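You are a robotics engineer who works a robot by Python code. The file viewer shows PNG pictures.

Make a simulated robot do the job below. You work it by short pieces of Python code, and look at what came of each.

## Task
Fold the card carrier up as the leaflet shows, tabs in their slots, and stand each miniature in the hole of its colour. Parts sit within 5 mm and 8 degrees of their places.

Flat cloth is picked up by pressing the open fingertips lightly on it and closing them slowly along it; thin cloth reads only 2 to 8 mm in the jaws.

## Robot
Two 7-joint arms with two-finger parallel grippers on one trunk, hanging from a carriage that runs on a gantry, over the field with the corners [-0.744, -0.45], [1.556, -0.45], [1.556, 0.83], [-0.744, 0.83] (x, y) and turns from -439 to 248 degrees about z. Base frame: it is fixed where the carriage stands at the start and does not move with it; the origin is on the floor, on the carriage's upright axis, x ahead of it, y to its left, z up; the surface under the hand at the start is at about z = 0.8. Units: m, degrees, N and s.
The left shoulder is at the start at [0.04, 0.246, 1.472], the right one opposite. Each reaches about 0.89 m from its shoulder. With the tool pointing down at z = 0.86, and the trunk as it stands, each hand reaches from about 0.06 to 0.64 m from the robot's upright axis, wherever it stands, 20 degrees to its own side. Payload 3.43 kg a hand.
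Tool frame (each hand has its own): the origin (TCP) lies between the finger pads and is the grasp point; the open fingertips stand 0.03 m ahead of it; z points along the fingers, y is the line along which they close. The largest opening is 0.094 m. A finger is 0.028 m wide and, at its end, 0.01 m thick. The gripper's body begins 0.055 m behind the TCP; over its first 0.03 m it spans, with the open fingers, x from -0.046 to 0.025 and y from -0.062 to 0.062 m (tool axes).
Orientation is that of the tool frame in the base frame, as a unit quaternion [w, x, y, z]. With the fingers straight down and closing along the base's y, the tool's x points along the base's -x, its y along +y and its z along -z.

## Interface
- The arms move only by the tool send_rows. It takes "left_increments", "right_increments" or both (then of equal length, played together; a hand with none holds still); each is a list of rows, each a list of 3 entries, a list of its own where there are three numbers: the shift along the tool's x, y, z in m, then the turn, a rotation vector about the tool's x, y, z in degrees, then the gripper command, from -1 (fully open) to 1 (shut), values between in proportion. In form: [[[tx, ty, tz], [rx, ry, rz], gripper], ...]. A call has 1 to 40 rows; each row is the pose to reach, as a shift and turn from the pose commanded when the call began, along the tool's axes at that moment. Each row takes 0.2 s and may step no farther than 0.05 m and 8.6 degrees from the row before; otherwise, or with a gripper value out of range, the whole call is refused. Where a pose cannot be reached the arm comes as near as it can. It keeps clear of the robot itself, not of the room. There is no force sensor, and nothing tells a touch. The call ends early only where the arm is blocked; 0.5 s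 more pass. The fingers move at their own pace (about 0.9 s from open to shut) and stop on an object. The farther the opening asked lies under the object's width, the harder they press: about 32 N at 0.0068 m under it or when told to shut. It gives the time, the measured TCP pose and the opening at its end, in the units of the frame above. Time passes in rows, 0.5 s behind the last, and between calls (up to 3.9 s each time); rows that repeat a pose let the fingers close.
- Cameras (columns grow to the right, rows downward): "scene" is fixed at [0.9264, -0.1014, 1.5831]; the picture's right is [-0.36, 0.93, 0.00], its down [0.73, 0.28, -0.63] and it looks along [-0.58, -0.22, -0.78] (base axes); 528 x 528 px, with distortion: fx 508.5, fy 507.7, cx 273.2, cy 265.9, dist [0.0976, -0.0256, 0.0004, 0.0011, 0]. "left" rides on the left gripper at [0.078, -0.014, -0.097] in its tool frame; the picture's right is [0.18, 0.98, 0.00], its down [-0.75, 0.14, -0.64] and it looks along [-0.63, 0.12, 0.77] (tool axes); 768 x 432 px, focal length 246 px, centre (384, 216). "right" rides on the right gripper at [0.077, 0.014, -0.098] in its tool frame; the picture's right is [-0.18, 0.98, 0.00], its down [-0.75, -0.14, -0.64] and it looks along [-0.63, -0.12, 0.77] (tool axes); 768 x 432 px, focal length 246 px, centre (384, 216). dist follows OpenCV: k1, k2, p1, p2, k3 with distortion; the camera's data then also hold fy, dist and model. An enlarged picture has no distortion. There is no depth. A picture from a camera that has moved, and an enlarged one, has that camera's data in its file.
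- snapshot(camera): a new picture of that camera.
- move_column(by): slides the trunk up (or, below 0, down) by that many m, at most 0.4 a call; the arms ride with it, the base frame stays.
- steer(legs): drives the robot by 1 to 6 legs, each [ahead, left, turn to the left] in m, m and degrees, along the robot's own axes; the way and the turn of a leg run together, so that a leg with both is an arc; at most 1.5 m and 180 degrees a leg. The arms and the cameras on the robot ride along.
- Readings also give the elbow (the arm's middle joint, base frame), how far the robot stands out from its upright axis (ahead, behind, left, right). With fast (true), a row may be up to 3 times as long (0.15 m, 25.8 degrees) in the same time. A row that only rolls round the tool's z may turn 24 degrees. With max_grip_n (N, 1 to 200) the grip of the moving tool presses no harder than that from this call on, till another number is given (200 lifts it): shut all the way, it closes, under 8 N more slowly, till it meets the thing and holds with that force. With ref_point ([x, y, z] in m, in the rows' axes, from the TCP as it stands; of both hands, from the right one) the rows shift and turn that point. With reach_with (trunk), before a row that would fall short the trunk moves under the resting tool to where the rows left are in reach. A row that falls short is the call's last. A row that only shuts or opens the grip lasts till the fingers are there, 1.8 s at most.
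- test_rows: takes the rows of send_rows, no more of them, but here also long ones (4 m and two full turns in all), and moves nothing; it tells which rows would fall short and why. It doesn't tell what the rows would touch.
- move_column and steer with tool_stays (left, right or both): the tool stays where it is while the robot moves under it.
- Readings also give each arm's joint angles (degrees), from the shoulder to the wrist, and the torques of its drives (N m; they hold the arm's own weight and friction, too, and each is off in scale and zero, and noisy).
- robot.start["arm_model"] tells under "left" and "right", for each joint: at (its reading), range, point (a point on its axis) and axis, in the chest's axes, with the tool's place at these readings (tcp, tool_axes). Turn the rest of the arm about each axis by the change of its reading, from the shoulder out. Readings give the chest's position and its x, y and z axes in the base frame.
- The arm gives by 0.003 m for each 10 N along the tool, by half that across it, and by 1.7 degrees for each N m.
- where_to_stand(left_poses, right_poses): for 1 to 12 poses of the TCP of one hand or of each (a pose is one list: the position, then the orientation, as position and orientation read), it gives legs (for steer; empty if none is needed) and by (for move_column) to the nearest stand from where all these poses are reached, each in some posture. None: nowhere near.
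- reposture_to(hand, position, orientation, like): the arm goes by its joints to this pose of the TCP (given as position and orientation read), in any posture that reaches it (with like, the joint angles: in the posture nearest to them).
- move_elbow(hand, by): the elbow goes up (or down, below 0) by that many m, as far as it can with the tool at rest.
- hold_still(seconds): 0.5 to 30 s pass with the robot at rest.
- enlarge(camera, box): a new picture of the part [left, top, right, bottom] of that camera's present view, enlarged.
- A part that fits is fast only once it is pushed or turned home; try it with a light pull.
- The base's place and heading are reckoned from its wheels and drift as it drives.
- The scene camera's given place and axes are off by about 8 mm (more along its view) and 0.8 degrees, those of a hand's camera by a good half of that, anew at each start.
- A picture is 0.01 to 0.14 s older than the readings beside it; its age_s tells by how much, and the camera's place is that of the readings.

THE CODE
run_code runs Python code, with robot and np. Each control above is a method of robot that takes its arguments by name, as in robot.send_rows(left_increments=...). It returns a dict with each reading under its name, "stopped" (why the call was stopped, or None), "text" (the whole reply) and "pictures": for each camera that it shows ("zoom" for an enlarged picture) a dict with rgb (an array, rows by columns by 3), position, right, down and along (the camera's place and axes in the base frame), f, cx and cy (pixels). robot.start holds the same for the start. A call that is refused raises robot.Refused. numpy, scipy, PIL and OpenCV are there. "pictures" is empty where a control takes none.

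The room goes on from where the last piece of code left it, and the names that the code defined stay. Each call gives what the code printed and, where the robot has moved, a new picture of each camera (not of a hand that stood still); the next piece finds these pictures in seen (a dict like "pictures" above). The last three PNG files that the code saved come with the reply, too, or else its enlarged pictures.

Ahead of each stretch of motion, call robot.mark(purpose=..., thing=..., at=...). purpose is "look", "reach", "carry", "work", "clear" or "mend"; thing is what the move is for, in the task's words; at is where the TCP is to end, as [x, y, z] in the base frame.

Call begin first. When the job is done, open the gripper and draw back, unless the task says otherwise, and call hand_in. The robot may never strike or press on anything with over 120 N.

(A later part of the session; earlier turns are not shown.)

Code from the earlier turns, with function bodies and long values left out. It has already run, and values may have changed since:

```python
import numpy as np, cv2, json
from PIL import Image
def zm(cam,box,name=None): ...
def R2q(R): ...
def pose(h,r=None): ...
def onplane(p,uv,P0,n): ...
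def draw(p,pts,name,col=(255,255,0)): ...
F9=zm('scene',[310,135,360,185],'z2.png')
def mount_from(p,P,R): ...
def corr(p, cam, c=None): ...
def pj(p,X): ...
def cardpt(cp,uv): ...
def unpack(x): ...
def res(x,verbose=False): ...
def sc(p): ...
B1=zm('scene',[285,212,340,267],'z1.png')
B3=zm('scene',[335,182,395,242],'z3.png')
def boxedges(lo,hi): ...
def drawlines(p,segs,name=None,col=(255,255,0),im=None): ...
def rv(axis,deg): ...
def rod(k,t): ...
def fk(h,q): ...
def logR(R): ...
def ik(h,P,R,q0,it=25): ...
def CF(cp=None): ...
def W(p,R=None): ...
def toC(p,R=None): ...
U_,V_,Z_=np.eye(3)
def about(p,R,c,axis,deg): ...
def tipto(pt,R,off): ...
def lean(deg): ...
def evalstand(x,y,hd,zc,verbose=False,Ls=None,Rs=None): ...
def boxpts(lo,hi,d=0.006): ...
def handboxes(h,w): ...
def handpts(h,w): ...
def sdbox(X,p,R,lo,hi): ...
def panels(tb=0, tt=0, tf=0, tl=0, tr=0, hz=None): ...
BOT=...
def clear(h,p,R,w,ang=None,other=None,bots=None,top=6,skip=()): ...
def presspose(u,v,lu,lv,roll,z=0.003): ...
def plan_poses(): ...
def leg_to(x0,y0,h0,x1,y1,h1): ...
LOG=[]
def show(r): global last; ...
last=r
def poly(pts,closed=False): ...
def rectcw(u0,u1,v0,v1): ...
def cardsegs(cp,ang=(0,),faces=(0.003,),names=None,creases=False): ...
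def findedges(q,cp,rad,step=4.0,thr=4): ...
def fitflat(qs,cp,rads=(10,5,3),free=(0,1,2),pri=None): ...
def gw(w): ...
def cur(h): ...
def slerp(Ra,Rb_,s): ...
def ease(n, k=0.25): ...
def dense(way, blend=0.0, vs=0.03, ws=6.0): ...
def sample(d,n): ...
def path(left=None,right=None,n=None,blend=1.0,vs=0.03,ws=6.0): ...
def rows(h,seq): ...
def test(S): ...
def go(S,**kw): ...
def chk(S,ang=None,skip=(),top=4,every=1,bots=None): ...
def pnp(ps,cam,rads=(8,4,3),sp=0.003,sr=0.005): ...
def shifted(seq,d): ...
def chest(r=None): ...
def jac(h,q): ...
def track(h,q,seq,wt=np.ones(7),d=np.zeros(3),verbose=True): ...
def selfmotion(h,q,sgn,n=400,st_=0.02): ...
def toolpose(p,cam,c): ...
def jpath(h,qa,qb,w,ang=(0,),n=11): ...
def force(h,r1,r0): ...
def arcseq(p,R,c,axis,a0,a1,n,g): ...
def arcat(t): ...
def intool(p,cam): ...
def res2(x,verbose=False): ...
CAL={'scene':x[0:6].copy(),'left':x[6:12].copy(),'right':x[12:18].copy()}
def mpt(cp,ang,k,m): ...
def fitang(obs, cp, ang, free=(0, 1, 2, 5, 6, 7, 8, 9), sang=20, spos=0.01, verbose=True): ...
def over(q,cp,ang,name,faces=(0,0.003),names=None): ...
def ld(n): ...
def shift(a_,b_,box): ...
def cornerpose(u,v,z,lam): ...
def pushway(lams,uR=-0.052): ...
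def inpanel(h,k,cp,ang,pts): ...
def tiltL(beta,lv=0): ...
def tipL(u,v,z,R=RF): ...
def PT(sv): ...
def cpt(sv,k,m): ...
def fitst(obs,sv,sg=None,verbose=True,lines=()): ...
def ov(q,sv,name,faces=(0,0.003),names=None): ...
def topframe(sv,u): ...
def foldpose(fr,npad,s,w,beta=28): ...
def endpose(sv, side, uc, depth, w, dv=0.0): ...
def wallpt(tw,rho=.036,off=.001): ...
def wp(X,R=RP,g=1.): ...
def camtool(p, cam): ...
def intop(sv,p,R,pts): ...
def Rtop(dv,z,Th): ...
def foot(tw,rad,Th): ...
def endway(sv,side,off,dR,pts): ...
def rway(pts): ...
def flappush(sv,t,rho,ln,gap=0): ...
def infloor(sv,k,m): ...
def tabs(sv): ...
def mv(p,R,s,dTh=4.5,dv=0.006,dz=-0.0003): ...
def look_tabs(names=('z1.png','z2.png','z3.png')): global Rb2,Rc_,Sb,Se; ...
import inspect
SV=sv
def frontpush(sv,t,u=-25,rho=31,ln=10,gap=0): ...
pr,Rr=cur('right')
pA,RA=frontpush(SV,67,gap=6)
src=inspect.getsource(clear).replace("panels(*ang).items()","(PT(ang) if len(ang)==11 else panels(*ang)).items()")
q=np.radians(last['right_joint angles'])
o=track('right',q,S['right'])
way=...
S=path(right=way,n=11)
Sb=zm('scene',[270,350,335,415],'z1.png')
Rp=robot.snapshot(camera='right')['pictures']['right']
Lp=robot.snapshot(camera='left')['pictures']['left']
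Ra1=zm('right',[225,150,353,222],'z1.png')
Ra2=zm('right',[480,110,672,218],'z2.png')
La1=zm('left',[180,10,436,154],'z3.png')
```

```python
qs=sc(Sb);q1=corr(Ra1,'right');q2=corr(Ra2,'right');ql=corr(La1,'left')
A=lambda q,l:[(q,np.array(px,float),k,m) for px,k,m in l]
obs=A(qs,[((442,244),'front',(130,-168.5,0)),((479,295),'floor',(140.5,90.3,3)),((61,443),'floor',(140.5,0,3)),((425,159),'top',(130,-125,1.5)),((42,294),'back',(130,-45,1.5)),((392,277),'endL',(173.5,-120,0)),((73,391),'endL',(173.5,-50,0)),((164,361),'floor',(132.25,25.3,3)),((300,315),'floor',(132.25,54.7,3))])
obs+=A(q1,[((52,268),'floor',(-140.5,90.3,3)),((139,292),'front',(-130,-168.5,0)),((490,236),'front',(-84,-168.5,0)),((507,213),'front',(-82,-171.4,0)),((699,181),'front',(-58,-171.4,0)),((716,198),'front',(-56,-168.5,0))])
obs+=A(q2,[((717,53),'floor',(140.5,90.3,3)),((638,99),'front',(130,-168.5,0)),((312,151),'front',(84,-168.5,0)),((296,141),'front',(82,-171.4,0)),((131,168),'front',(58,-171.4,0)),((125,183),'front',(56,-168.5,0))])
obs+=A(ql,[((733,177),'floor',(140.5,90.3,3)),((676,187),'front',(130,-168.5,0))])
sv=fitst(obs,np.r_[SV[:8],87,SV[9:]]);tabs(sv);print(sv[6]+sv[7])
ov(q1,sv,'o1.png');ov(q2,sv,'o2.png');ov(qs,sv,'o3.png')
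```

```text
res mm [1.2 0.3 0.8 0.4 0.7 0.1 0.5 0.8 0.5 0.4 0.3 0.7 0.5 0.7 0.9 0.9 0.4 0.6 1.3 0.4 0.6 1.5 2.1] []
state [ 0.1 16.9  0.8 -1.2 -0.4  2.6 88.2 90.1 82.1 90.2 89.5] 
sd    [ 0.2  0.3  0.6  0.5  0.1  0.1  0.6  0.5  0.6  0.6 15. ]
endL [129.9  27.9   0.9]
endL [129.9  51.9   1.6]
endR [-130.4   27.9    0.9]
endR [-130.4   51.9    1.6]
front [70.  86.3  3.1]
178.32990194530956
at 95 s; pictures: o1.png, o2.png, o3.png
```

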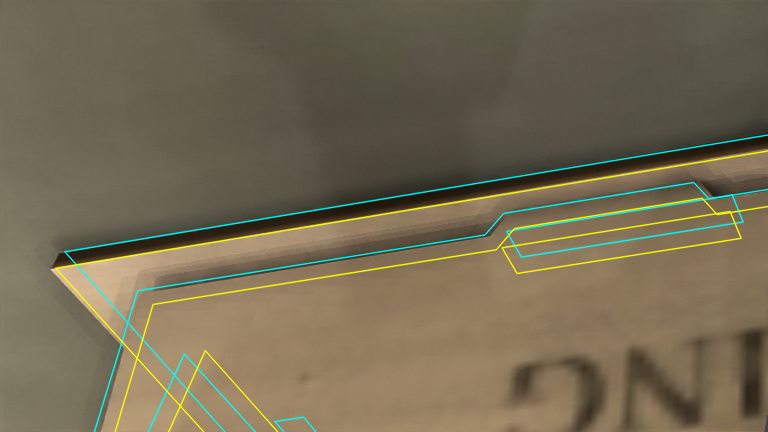

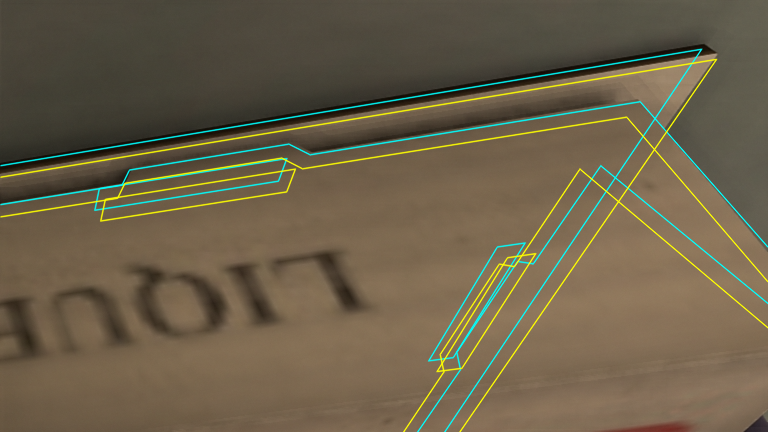

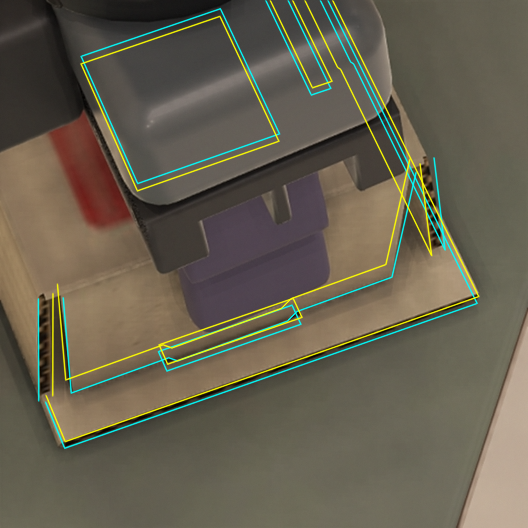

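```python
SV=sv
pr,Rr=cur('right');yw=np.radians(SV[5]);axu=np.array([np.cos(yw),np.sin(yw),0]);axv=np.array([-np.sin(yw),np.cos(yw),0])
S={'right':[(pr-axv*d-Z_*d*.08,Rr,1.) for d in (.0018,.0034,.0044)]}
robot.mark(purpose='work',thing='card carrier: front tabs over their slots',at=list(W(S['right'][-1][0])))
r=go(S)
def look_front():
    global Sb,Ra1,Ra2
    Sb=zm('scene',[270,350,335,415],'z3.png');Ra1=zm('right',[225,150,353,222],'z1.png');Ra2=zm('right',[480,110,672,218],'z2.png')
look_front()
```

```text
t 95.4 stopped None
left card [119.   58.9  59.8] dev mm [-0.4 -0.2  0.4] deg [-0.4  0.1  1.2] w 0.0148 q [-10.2, 8.8, -59.6, 85.8, 11.0, -81.7, 38.1] tq [-1.21, -2.06, -0.81, 5.81, -0.89, -0.36, -0.46]
right card [-27.6 116.6  46. ] dev mm [ 0.8  1.  -0. ] deg [0.6 0.3 0.2] w 0.0001 q [-46.3, 8.3, -34.3, 97.0, 34.2, -40.3, 16.1] tq [-4.25, -1.0, -2.15, 6.82, 0.1, 0.82, 0.03]
chest [0.4515, -0.1055, 1.522] [0.4522, -0.1071, -36.4]
at 95 s; pictures: scene, z3.png, z1.png, z2.png
```

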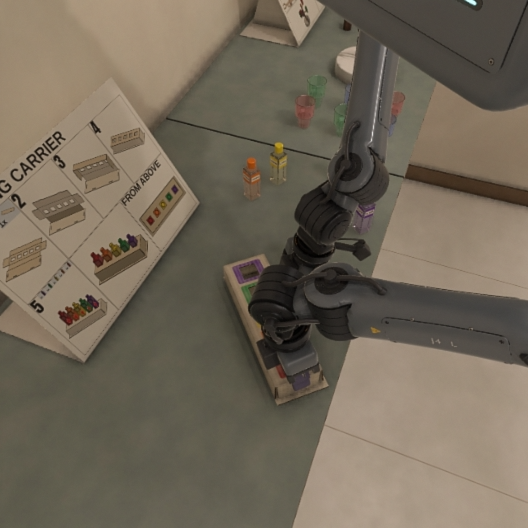

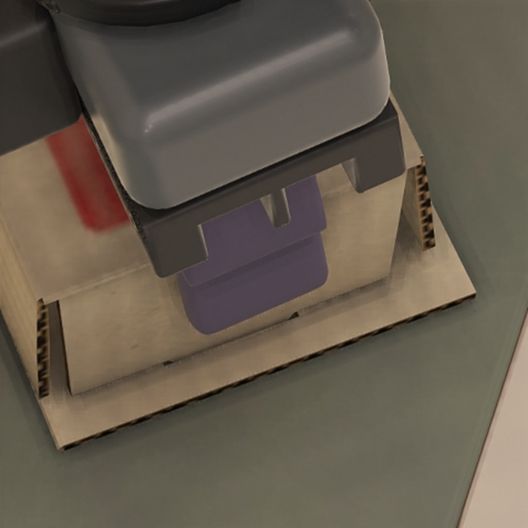

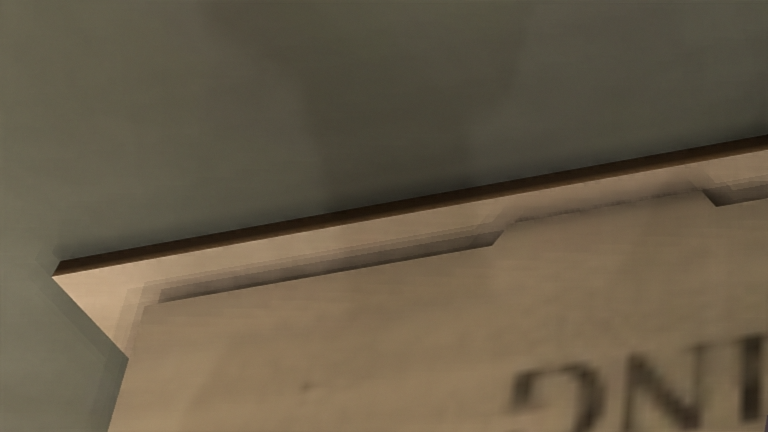

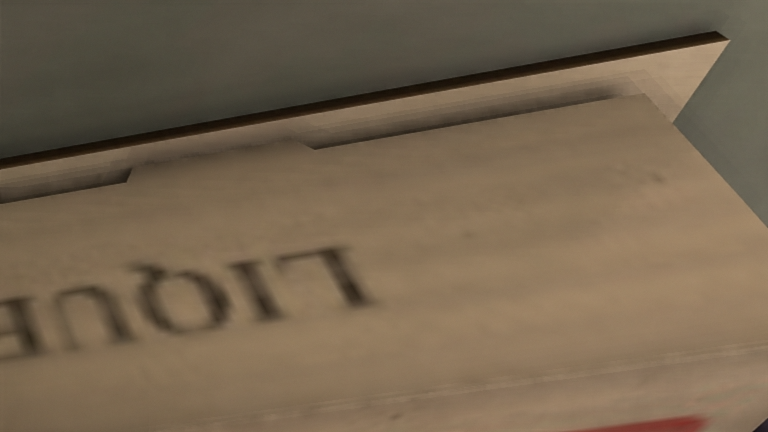

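```python
qs=sc(Sb);q1=corr(Ra1,'right');q2=corr(Ra2,'right')
obs=A(qs,[((434,247),'front',(130,-168.5,0)),((477,294),'floor',(140.5,90.3,3)),((59,447),'floor',(140.5,0,3)),((421,159),'top',(130,-125,1.5)),((41,300),'back',(130,-45,1.5)),((389,279),'endL',(173.5,-120,0)),((70,395),'endL',(173.5,-50,0)),((163,363),'floor',(132.25,25.3,3)),((298,316),'floor',(132.25,54.7,3))])
obs+=A(q1,[((52,277),'floor',(-140.5,90.3,3)),((143,305),'front',(-130,-168.5,0)),((493,245),'front',(-84,-168.5,0)),((510,223),'front',(-82,-171.4,0)),((700,189),'front',(-58,-171.4,0)),((717,206),'front',(-56,-168.5,0))])
obs+=A(q2,[((730,40),'floor',(140.5,90.3,3)),((645,93),'front',(130,-168.5,0)),((315,149),'front',(84,-168.5,0)),((299,140),'front',(82,-171.4,0)),((132,168),'front',(58,-171.4,0)),((126,182),'front',(56,-168.5,0))])
sv=fitst(obs,SV);tabs(sv);print(sv[6]+sv[7],infloor(sv,'front',(70,-171.4,3)))
print(force('right',LOG[-1],LOG[-2]).round(1),force('left',LOG[-1],LOG[-2]).round(1))
Sc=zm('scene',[300,360,335,395],'z1.png');Rp=zm('right',[495,135,559,171],'z2.png')
```

```text
res mm [1.5 0.4 1.2 0.7 0.5 0.3 0.5 1.1 0.7 0.5 0.5 0.8 0.6 0.6 0.9 1.5 0.7 0.6 1.2 0.3 0.6] []
state [ 1.1 15.   0.8 -1.1 -0.5  3.2 88.  90.6 82.6 90.3 89.5] 
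sd    [ 0.2  0.3  0.6  0.5  0.1  0.1  0.6  0.6  0.6  0.6 15. ]
endL [129.7  27.6   0.8]
endL [129.7  51.6   1.4]
endR [-130.4   27.6    0.8]
endR [-130.4   51.6    1.4]
front [70.  85.5  2.6]
178.5682711830347 [70.     84.057   2.3919]
[ 0.1 -2.4 -2.3] [-1.2  1.6 -1.3]
at 95 s; pictures: z1.png, z2.png
```

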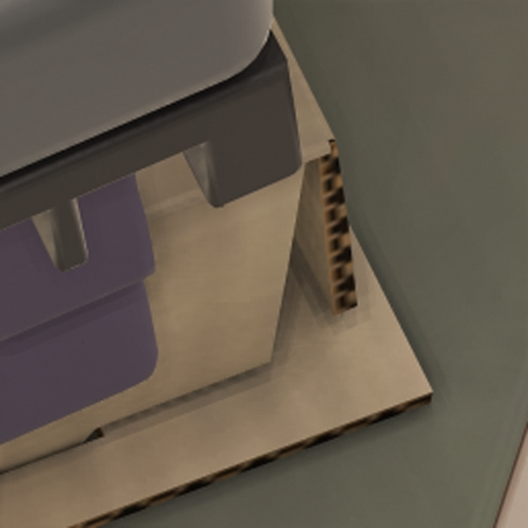

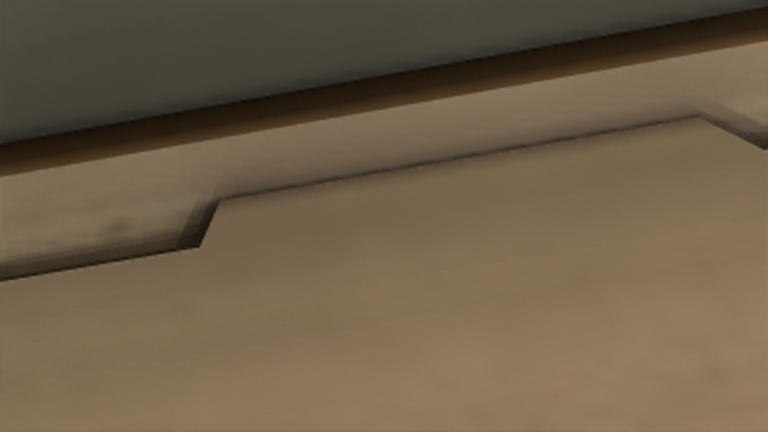

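```python
SV=sv
pl,Rl=cur('left');pr,Rr=cur('right')
yw=np.radians(2.5);axu=np.array([np.cos(yw),np.sin(yw),0]);axv=np.array([-np.sin(yw),np.cos(yw),0])
a_=(-0.7,0,.0009)
S={'left':[(*mv(pl,Rl,s,*a_),1.) for s in (.5,1,1)],'right':[(pr+Z_*z-axv*d,Rr,1.) for z,d in ((.0008,0),(.0016,.0005),(.0016,.001))]}
robot.mark(purpose='work',thing='card carrier: front tabs over their slots',at=list(W(S['right'][-1][0])))
r=go(S)
look_front()
```

```text
t 96.2 stopped None
left card [120.9  58.3  61.8] dev mm [ 1.5 -0.7  1. ] deg [-0.1 -0.1  0.3] w 0.0148 q [-10.4, 8.5, -58.7, 85.8, 10.2, -82.3, 37.2] tq [-1.28, -3.55, -1.24, 6.82, -0.81, -0.69, -0.39]
right card [-25.6 114.9  48.3] dev mm [2.7 0.3 0.7] deg [0.3 0.3 0.2] w 0.0001 q [-46.2, 8.2, -34.4, 97.3, 34.6, -40.4, 15.7] tq [-5.86, -0.68, -3.62, 6.46, 0.15, 0.47, 0.0]
chest [0.4517, -0.1056, 1.5219] [0.4522, -0.1071, -36.4]
at 96 s; pictures: scene, z3.png, z1.png, z2.png
```

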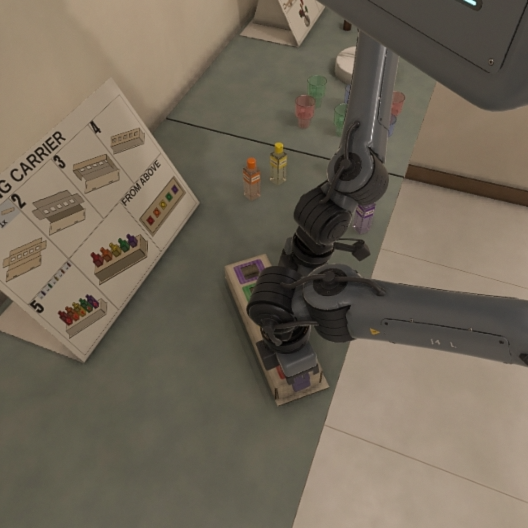

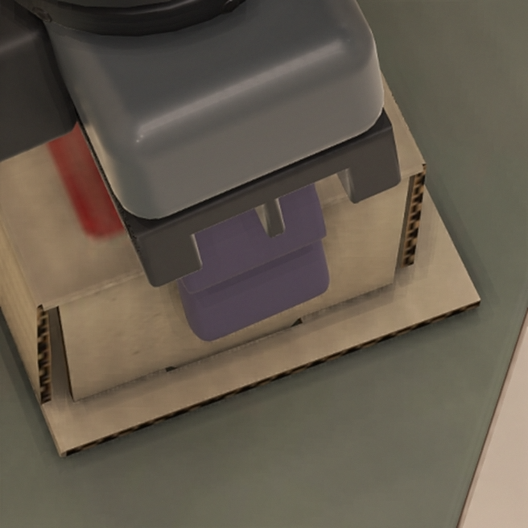

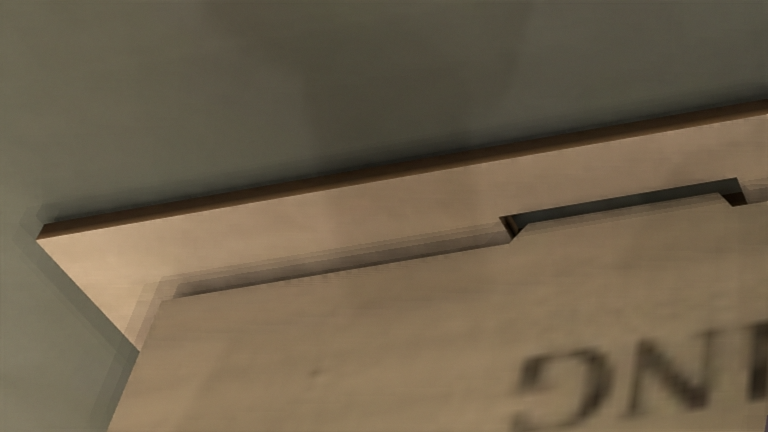

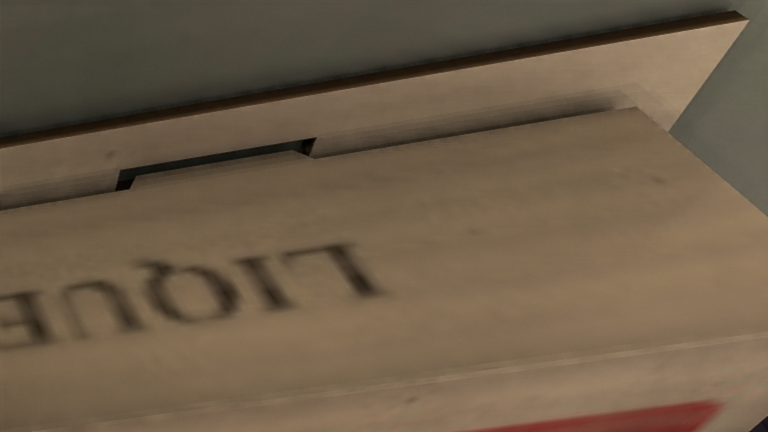

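```python
qs=sc(Sb);q1=corr(Ra1,'right');q2=corr(Ra2,'right')
obs=A(qs,[((413,265),'front',(130,-168.5,0)),((482,302),'floor',(140.5,90.3,3)),((62,453),'floor',(140.5,0,3)),((421,169),'top',(130,-125,1.5)),((42,306),'back',(130,-45,1.5)),((395,284),'endL',(173.5,-120,0)),((75,401),'endL',(173.5,-50,0)),((166,370),'floor',(132.25,25.3,3)),((302,323),'floor',(132.25,54.7,3))])
obs+=A(q1,[((37,240),'floor',(-140.5,90.3,3)),((162,300),'front',(-130,-168.5,0)),((509,243),'front',(-84,-168.5,0)),((527,224),'front',(-82,-171.4,0)),((720,193),'front',(-58,-171.4,0)),((733,207),'front',(-56,-168.5,0)),((499,217),'floor',(-84.7,82.25,3)),((738,177),'floor',(-55.3,82.25,3))])
obs+=A(q2,[((749,19),'floor',(140.5,90.3,3)),((636,106),'front',(130,-168.5,0)),((311,157),'front',(84,-168.5,0)),((294,151),'front',(82,-171.4,0)),((135,176),'front',(58,-171.4,0)),((129,189),'front',(56,-168.5,0)),((120,170),'floor',(55.3,82.25,3)),((317,137),'floor',(84.7,82.25,3))])
sv=fitst(obs,np.r_[SV[:8],90,SV[9:]]);tabs(sv);print(sv[6]+sv[7],infloor(sv,'front',(70,-171.4,3)))
ov(q1,sv,'o1.png');Sc=zm('scene',[300,360,335,395],'z1.png');Rp=zm('right',[495,135,559,171],'z2.png')
```

```text
res mm [0.7 0.4 0.9 0.7 0.4 0.2 0.5 0.6 0.3 0.3 0.1 0.1 0.1 0.5 0.3 0.1 0.7 0.6 0.2 0.6 0.4 0.1 0.1 0.2 0.3] []
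state [ 1.2 17.  -0.3 -0.  -0.1  2.5 88.2 90.  91.8 89.8 89.5] 
sd    [ 0.1  0.2  0.6  0.5  0.1  0.1  0.5  0.5  0.6  0.6 15. ]
endL [130.2  28.1   1. ]
endL [130.2  52.    1.7]
endR [-130.4   28.1    1. ]
endR [-130.4   52.     1.7]
front [70.  78.6  2.6]
178.19486538199246 [70.     77.0669  2.5984]
at 96 s; pictures: o1.png, z1.png, z2.png
```

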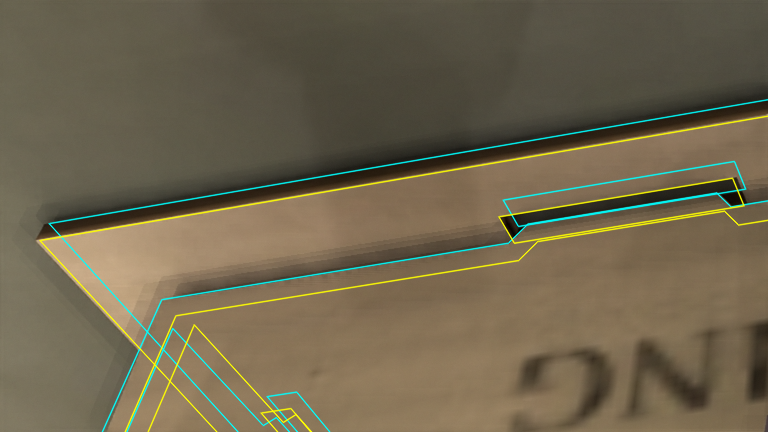

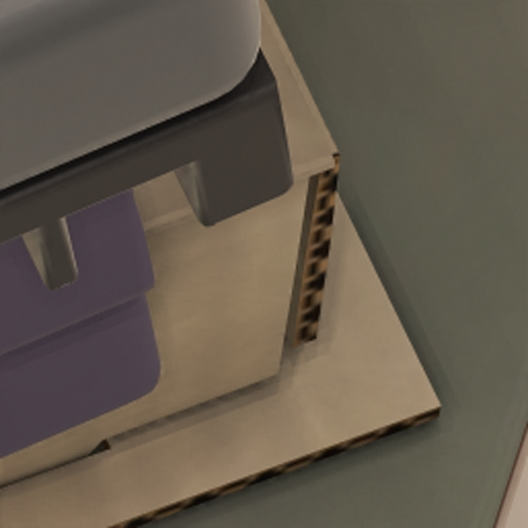

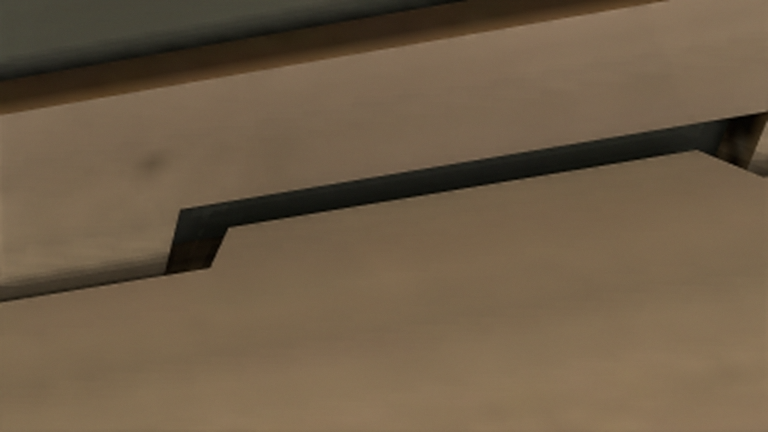

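```python
SV=sv
pr,Rr=cur('right')
S={'right':[(pr+axv*d,Rr,1.) for d in (.0009,.0016)]}
robot.mark(purpose='work',thing='card carrier: front tabs over their slots',at=list(W(S['right'][-1][0])))
r=go(S)
look_front()
```

```text
t 97.1 stopped None
left card [121.8  58.4  62.3] dev mm [ 2.4 -0.6  1.5] deg [-0.  -0.1  0.2] w 0.0148 q [-10.4, 8.5, -58.7, 85.8, 10.2, -82.3, 37.1] tq [0.01, -2.77, -1.51, 6.96, -0.5, -0.56, -0.14]
right card [-26.1 116.   48.6] dev mm [ 2.3 -0.2  1. ] deg [0.3 0.3 0.2] w 0.0001 q [-46.2, 8.1, -34.5, 97.1, 34.7, -40.2, 15.8] tq [-6.32, -0.61, -3.3, 6.38, -0.09, 0.26, 0.05]
chest [0.4516, -0.1055, 1.5219] [0.4522, -0.1071, -36.4]
at 97 s; pictures: scene, z3.png, z1.png, z2.png
```

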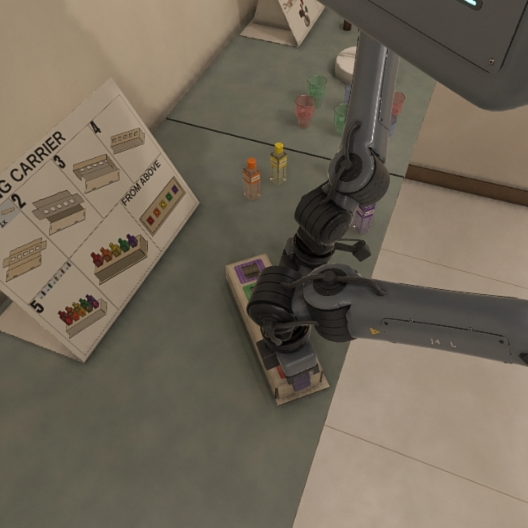

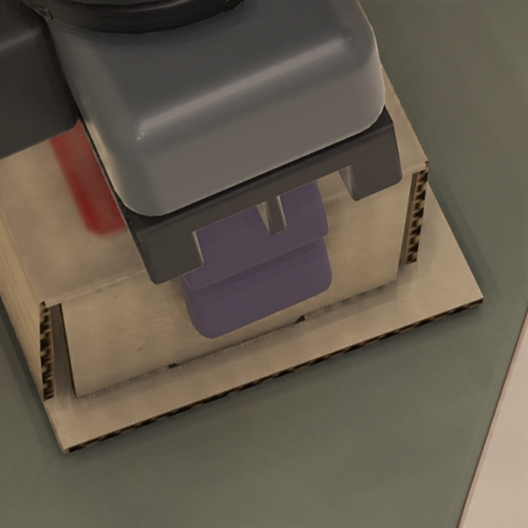

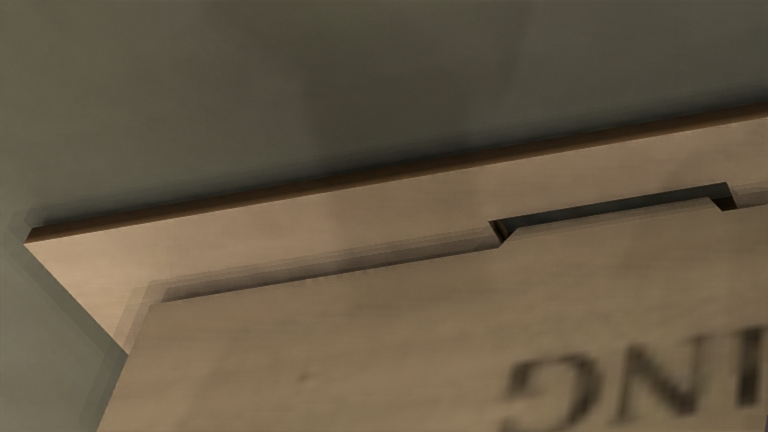

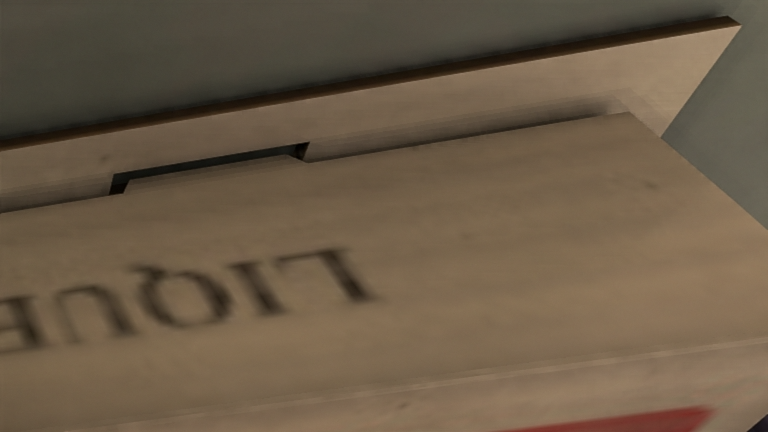

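```python
La1=zm('left',[215,25,295,70],'z1.png');La2=zm('left',[380,50,444,86],'z2.png');Rp=zm('right',[493,136,557,172],'z3.png')
```

```text
at 97 s; pictures: z1.png, z2.png, z3.png
```

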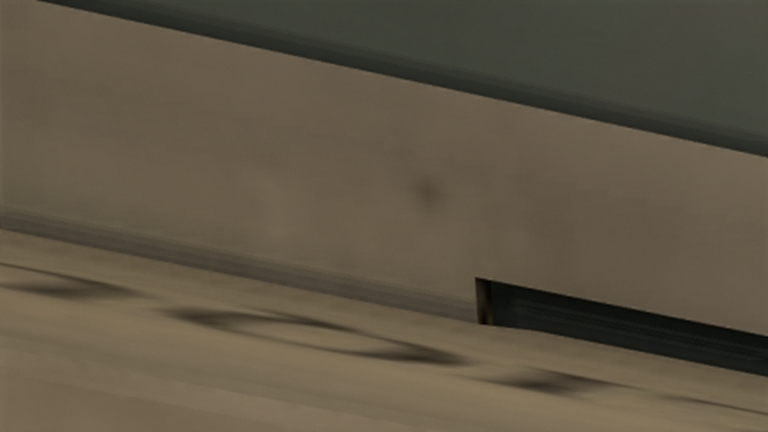

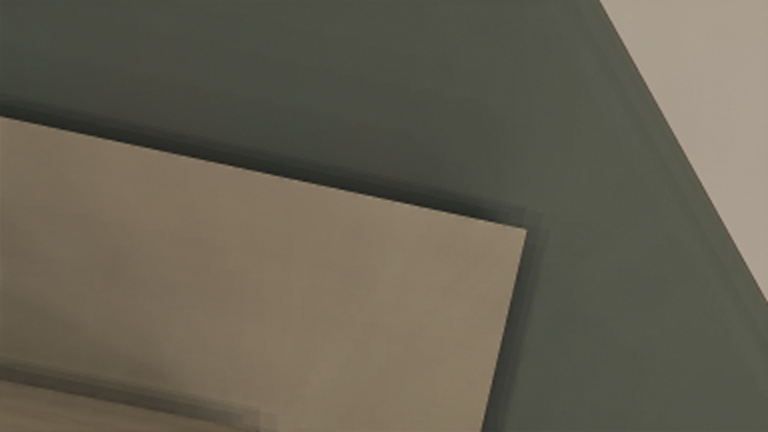

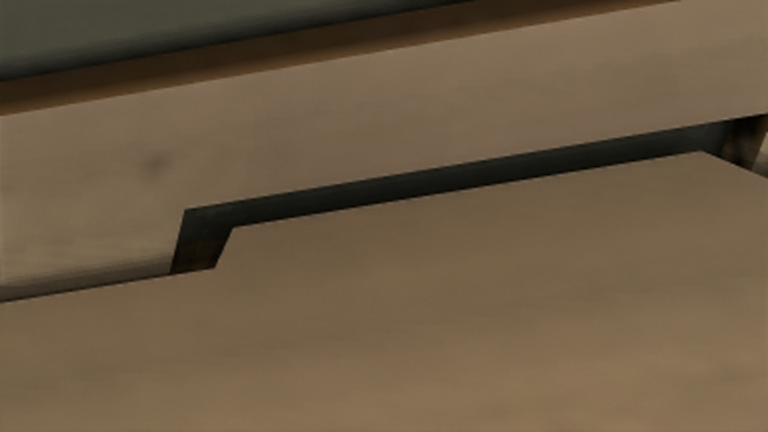

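```python
pl,Rl=cur('left')
a_=(-0.8,0,.0008)
S={'left':[(*mv(pl,Rl,s,*a_),1.) for s in (.6,1)]}
robot.mark(purpose='work',thing='card carrier: front tabs over their slots',at=list(W(S['left'][-1][0])))
r=go(S)
La1=zm('left',[215,25,295,70],'z1.png');Rp=zm('right',[493,136,557,172],'z2.png');Sb=zm('scene',[270,350,335,415],'z3.png')
```

```text
t 97.9 stopped None
left card [121.   58.3  62.2] dev mm [ 1.6 -0.4  0.1] deg [-0.3 -0.2  0.1] w 0.0148 q [-10.4, 8.1, -58.2, 85.5, 9.8, -83.1, 36.7] tq [-0.8, -3.16, -0.53, 7.64, -0.62, -0.36, -0.22]
right card [-26.3 116.2  48.5] dev mm [2.1 0.  0.9] deg [0.3 0.3 0.2] w 0.0001 q [-46.3, 8.2, -34.5, 97.1, 34.6, -40.2, 15.8] tq [-6.02, -0.72, -3.36, 6.43, -0.04, 0.38, 0.03]
chest [0.4516, -0.1055, 1.5219] [0.4522, -0.1072, -36.4]
at 98 s; pictures: scene, z1.png, z2.png, z3.png
```

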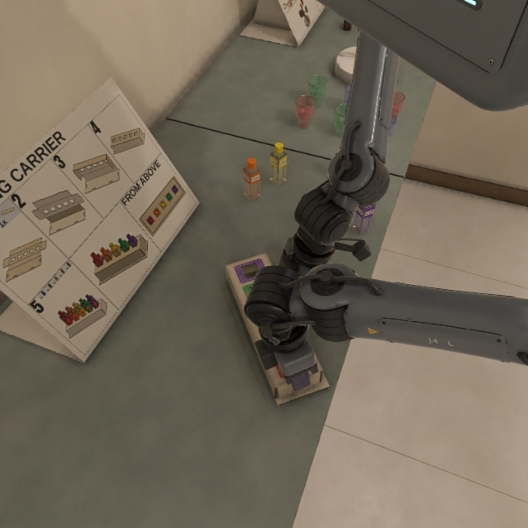

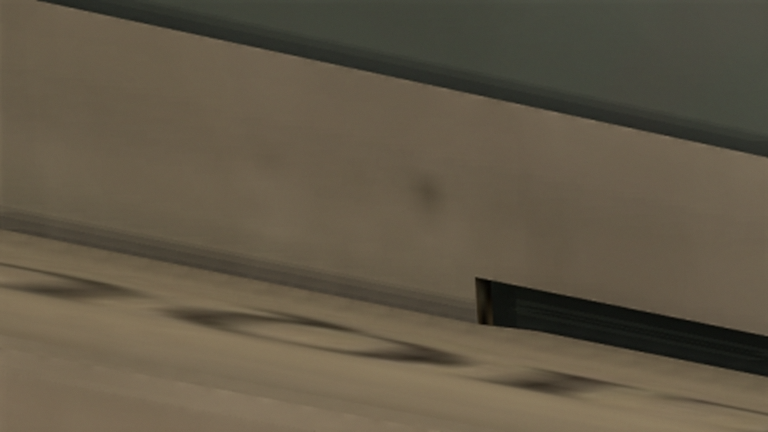

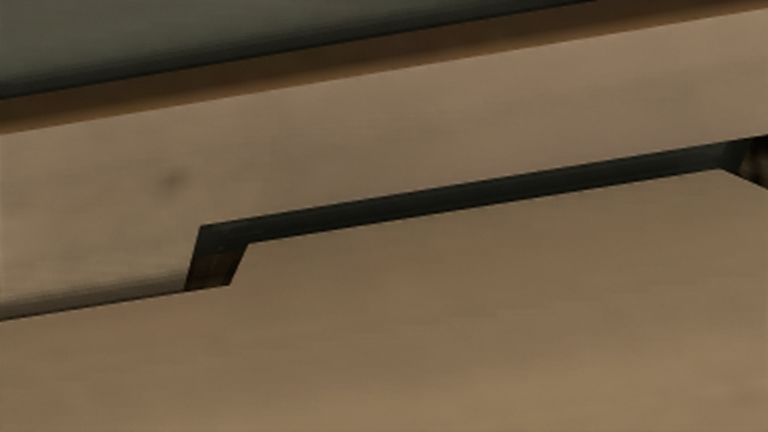

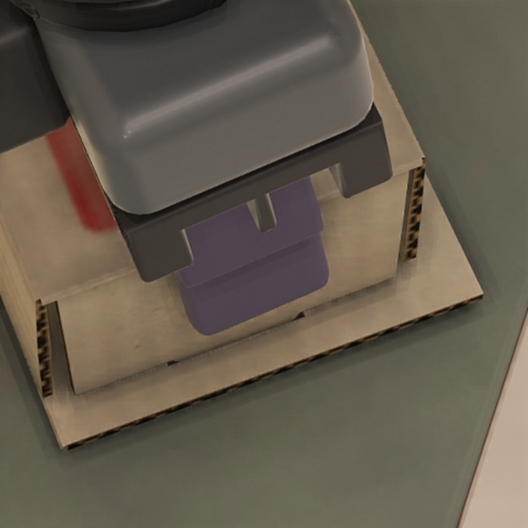

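```python
pl,Rl=cur('left');pr,Rr=cur('right')
S={'left':[(*mv(pl,Rl,1,0,dv,dz),1.) for dv,dz in ((0,-.002),(.0003,-.0038),(.0012,-.004),(.002,-.004))],'right':[(pr+axv*d,Rr,1.) for d in (0,.0003,.0008,.0012)]}
robot.mark(purpose='work',thing='card carrier: front tabs into their slots',at=list(W(S['left'][-1][0])))
r=go(S)
La1=zm('left',[215,25,295,70],'z1.png');Rp=zm('right',[493,136,557,172],'z2.png');Sb=zm('scene',[270,350,335,415],'z3.png')
```

```text
t 99.6 stopped None
left card [120.1  59.3  62.4] dev mm [ 0.8 -1.5  4.3] deg [-0.9 -0.2  0. ] w 0.0148 q [-10.2, 8.5, -59.3, 85.5, 10.4, -82.3, 37.2] tq [-1.71, -2.01, -1.11, 4.15, -0.67, -0.23, -0.17]
right card [-26.3 117.4  46.7] dev mm [ 2.1 -0.  -0.9] deg [0.1 0.1 0.2] w 0.0001 q [-46.4, 8.1, -34.5, 97.0, 34.6, -39.9, 15.9] tq [-7.48, -0.26, -4.29, 5.4, -0.01, 0.09, 0.06]
chest [0.452, -0.1056, 1.522] [0.4522, -0.1071, -36.4]
at 100 s; pictures: scene, z1.png, z2.png, z3.png
```

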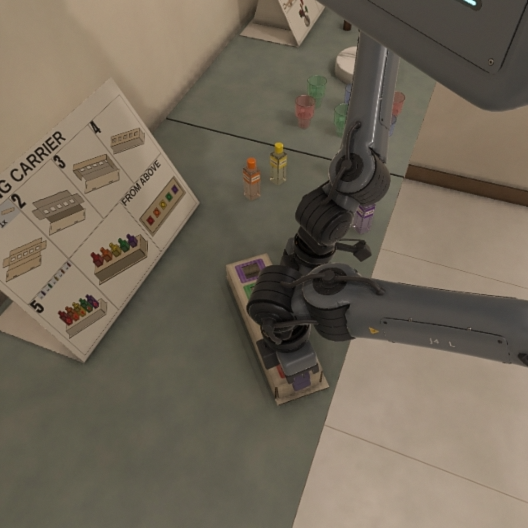

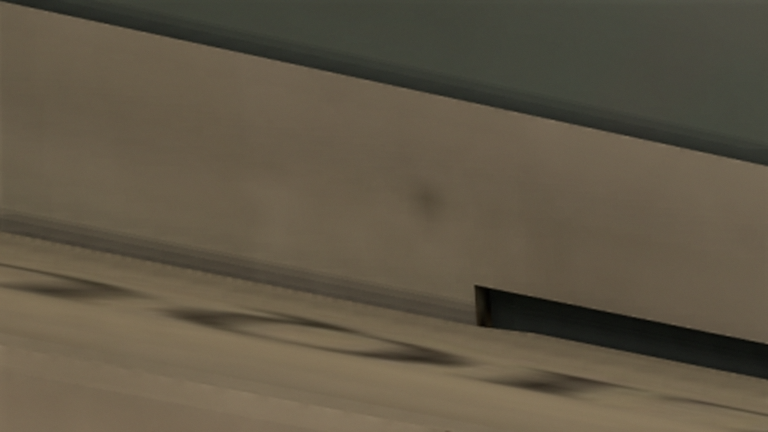

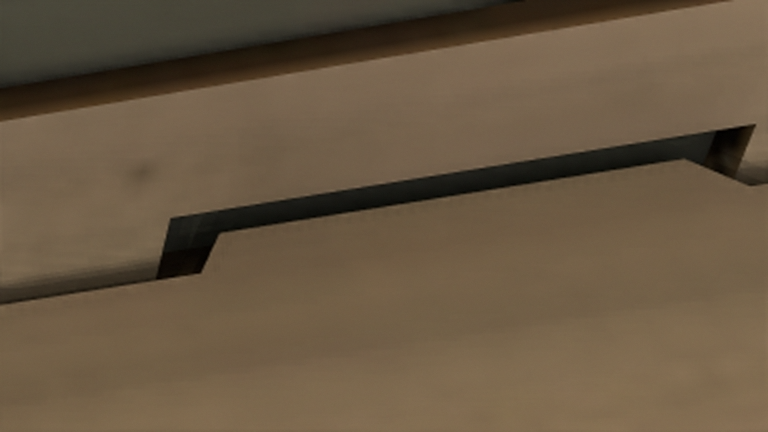

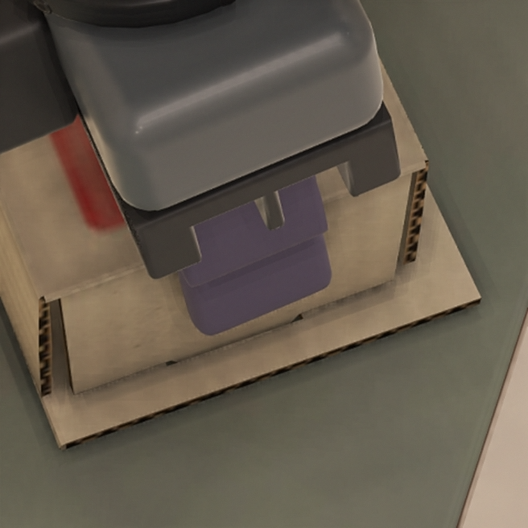

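```python
pl,Rl=cur('left');pr,Rr=cur('right')
S={'left':[(*mv(pl,Rl,1,dT,dv,0),1.) for dT,dv in ((-.15,.0008),(-.3,.0016))],'right':[(pr+axv*d,Rr,1.) for d in (.0004,.0008)]}
robot.mark(purpose='work',thing='card carrier: front tabs into their slots',at=list(W(S['left'][-1][0])))
r=go(S)
La1=zm('left',[215,25,295,70],'z1.png');Rp=zm('right',[493,136,557,172],'z2.png');Sb=zm('scene',[270,350,335,415],'z3.png')
```

```text
t 100.3 stopped None
left card [119.9  59.7  62.4] dev mm [ 0.6 -2.6  4. ] deg [-1.1 -0.4  0.1] w 0.0148 q [-10.3, 8.5, -59.1, 85.5, 10.3, -82.4, 37.2] tq [-2.87, -1.19, -1.49, 4.58, -0.47, -0.6, -0.07]
right card [-27.5 117.5  47.2] dev mm [ 1.  -0.7 -0.4] deg [0.1 0.1 0.2] w 0.0001 q [-46.6, 8.3, -34.5, 97.0, 34.5, -39.8, 16.0] tq [-7.33, -0.36, -3.63, 6.06, -0.09, 0.15, 0.02]
chest [0.4519, -0.1059, 1.5219] [0.4522, -0.1072, -36.4]
at 100 s; pictures: scene, z1.png, z2.png, z3.png
```

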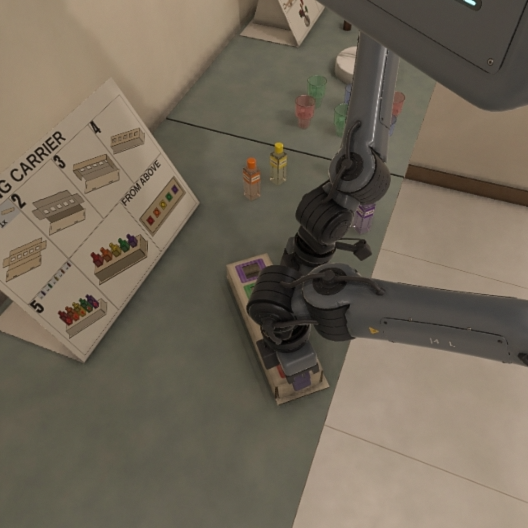

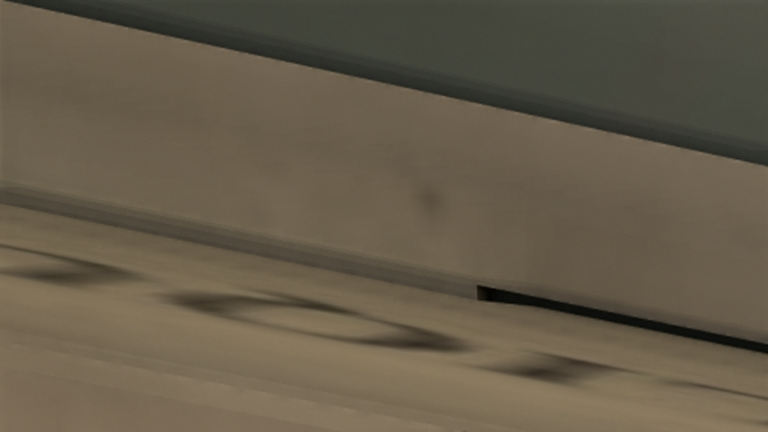

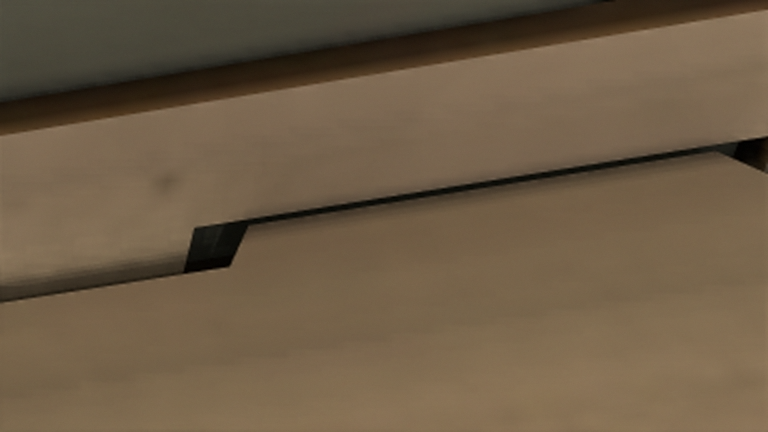

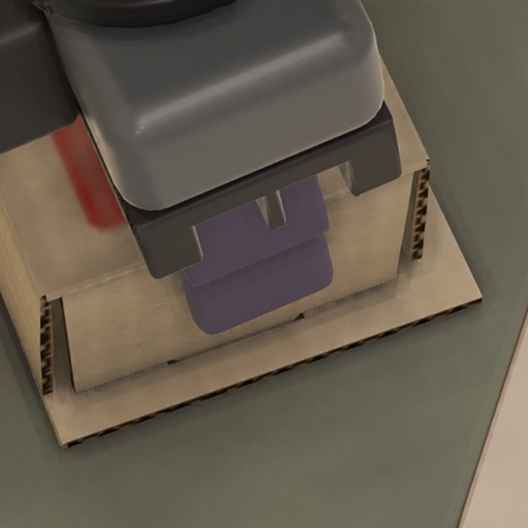

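```python
pl,Rl=cur('left');pr,Rr=cur('right')
S={'left':[(*mv(pl,Rl,s,3.8,-.001,0),1.) for s in (.25,.55,.85,1)],'right':[(pr-Z_*.0025*s,Rr,1.) for s in (.25,.55,.85,1)]}
robot.mark(purpose='work',thing='card carrier: tabs pressed home',at=list(W(S['left'][-1][0])))
r=go(S)
look_front()
```

```text
t 101.5 stopped None
left card [119.9  61.7  60.9] dev mm [ 0.7 -0.3  5.4] deg [ 0.4 -0.1  0.3] w 0.0148 q [-9.8, 9.9, -61.6, 86.1, 11.8, -80.5, 38.5] tq [0.69, -1.33, 0.31, 4.46, -0.13, 0.51, -0.01]
right card [-27.2 118.6  44.6] dev mm [ 1.3  0.4 -0.5] deg [0.1 0.1 0.2] w 0.0001 q [-46.3, 8.1, -34.4, 96.3, 34.2, -39.4, 16.3] tq [-7.02, -0.92, -4.07, 5.32, -0.03, -0.09, -0.02]
chest [0.4517, -0.1055, 1.522] [0.4522, -0.1071, -36.4]
at 101 s; pictures: scene, right, z3.png, z1.png, z2.png
```

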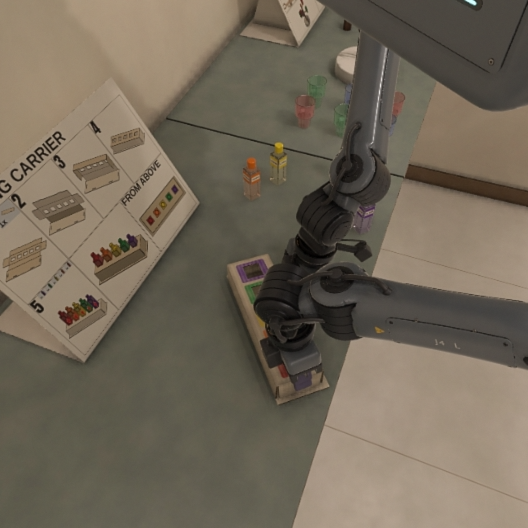

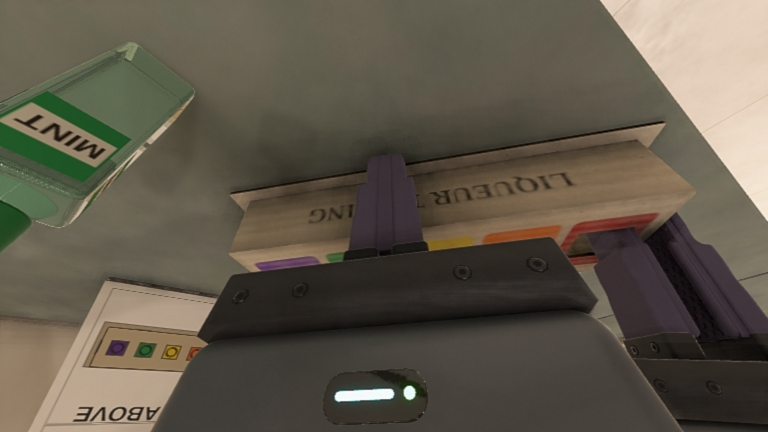

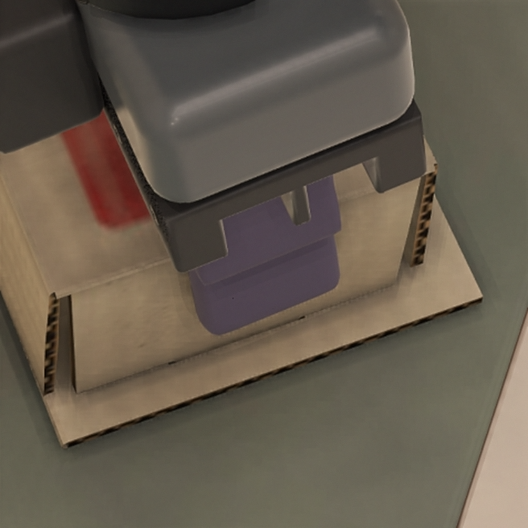

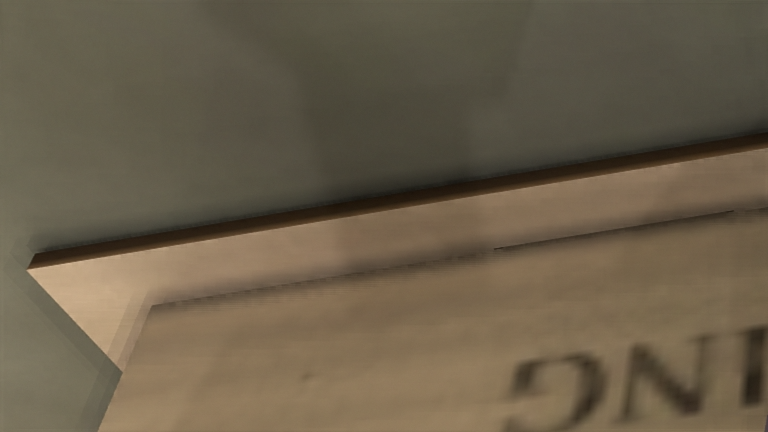

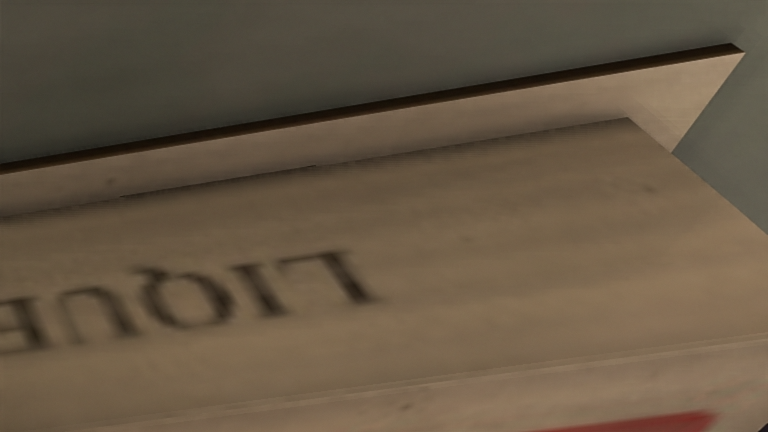

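```python
qs=sc(Sb);q1=corr(Ra1,'right');q2=corr(Ra2,'right')
obs=A(qs,[((422,266),'front',(130,-168.5,0)),((484,299),'floor',(140.5,90.3,3)),((64,443),'floor',(140.5,0,3)),((434,166),'top',(130,-125,1.5)),((53,293),'back',(130,-45,1.5)),((398,284),'endL',(173.5,-120,0)),((78,392),'endL',(173.5,-50,0))])
obs+=A(q1,[((28,268),'floor',(-140.5,90.3,3)),((151,306),'front',(-130,-168.5,0))])
obs+=A(q2,[((745,52),'floor',(140.5,90.3,3)),((626,117),'front',(130,-168.5,0))])
sv=fitst(obs,np.r_[SV[:6],91,89,90,90,90]);tabs(sv);print(sv[6]+sv[7]);SV=sv
Za=zm('scene',[10,230,160,380],'z1.png');Zb=zm('scene',[235,135,300,200],'z2.png');Zg=zm('right',[0,30,330,260],'z3.png')
```

```text
res mm [0.8 0.4 1.4 0.4 0.6 0.3 0.6 0.  0.4 1.6 1.4] []
state [ 0.6 18.9 -0.2 -0.7 -0.6  2.2 89.5 90.4 89.3 90.4 90. ] 
sd    [ 0.2  0.3  0.7  0.5  0.1  0.1  0.8  0.7  0.8  0.6 15. ]
endL [129.7  27.7   0.1]
endL [129.7  51.7   0.1]
endR [-130.    27.7    0.1]
endR [-130.    51.7    0.1]
front [70.  80.2  0.2]
179.95686194124306
at 101 s; pictures: z1.png, z2.png, z3.png
```

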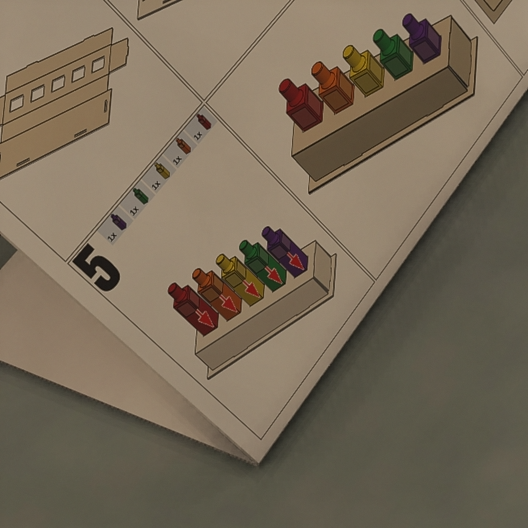

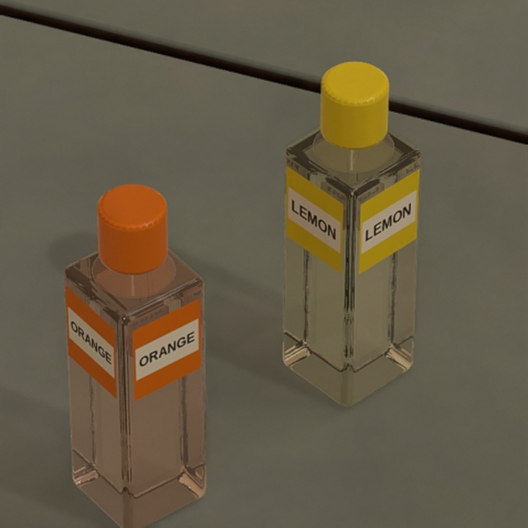

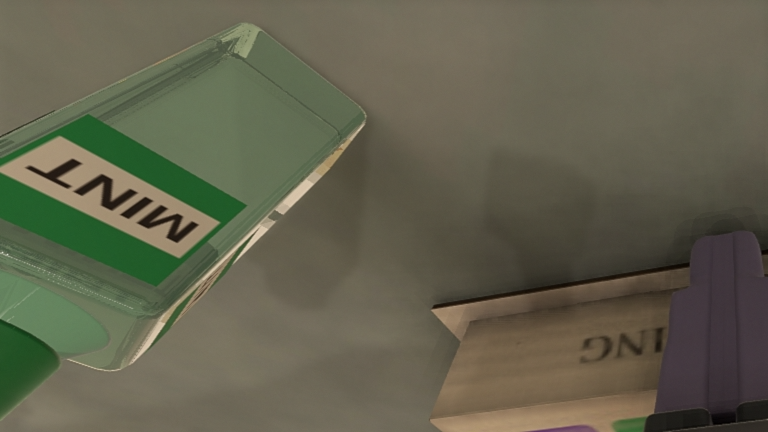

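```python
for n_,p_ in (('z1.png',B1),('z2.png',B3),('z3.png',F9)):
    Image.fromarray(p_['rgb']).save(n_);print(p_['position'],p_['f'],p_['cx'],p_['cy'])
print(Zb['position'],Zb['f'],BOT,CAL)
```

```text
[ 0.9264 -0.1014  1.5831] 4877.6 -112.5 517.0
[ 0.9264 -0.1014  1.5831] 4480.0 -540.3 737.4
[ 0.9264 -0.1014  1.5831] 5387.7 -386.6 1381.2
[ 0.9264 -0.1014  1.5831] 4142.3 {'green': array([ 0.291 , -0.2576,  0.895 ]), 'orange': array([ 0.1596, -0.4309,  0.895 ]), 'yellow': array([ 0.0899, -0.3946,  0.895 ]), 'purple': array([ 0.1701, -0.1777,  0.895 ]), 'red': array([ 0.0325, -0.2488,  0.895 ])} {'scene': array([ 0.0042,  0.0145, -0.008 ,  0.0116,  0.0086, -0.0033]), 'left': array([-0.0014,  0.0057,  0.0098, -0.0001, -0.0003, -0.0071]), 'right': array([-0.0025,  0.0027, -0.0028, -0.0036,  0.0012, -0.0057])}
at 101 s; pictures: z1.png, z2.png, z3.png
```

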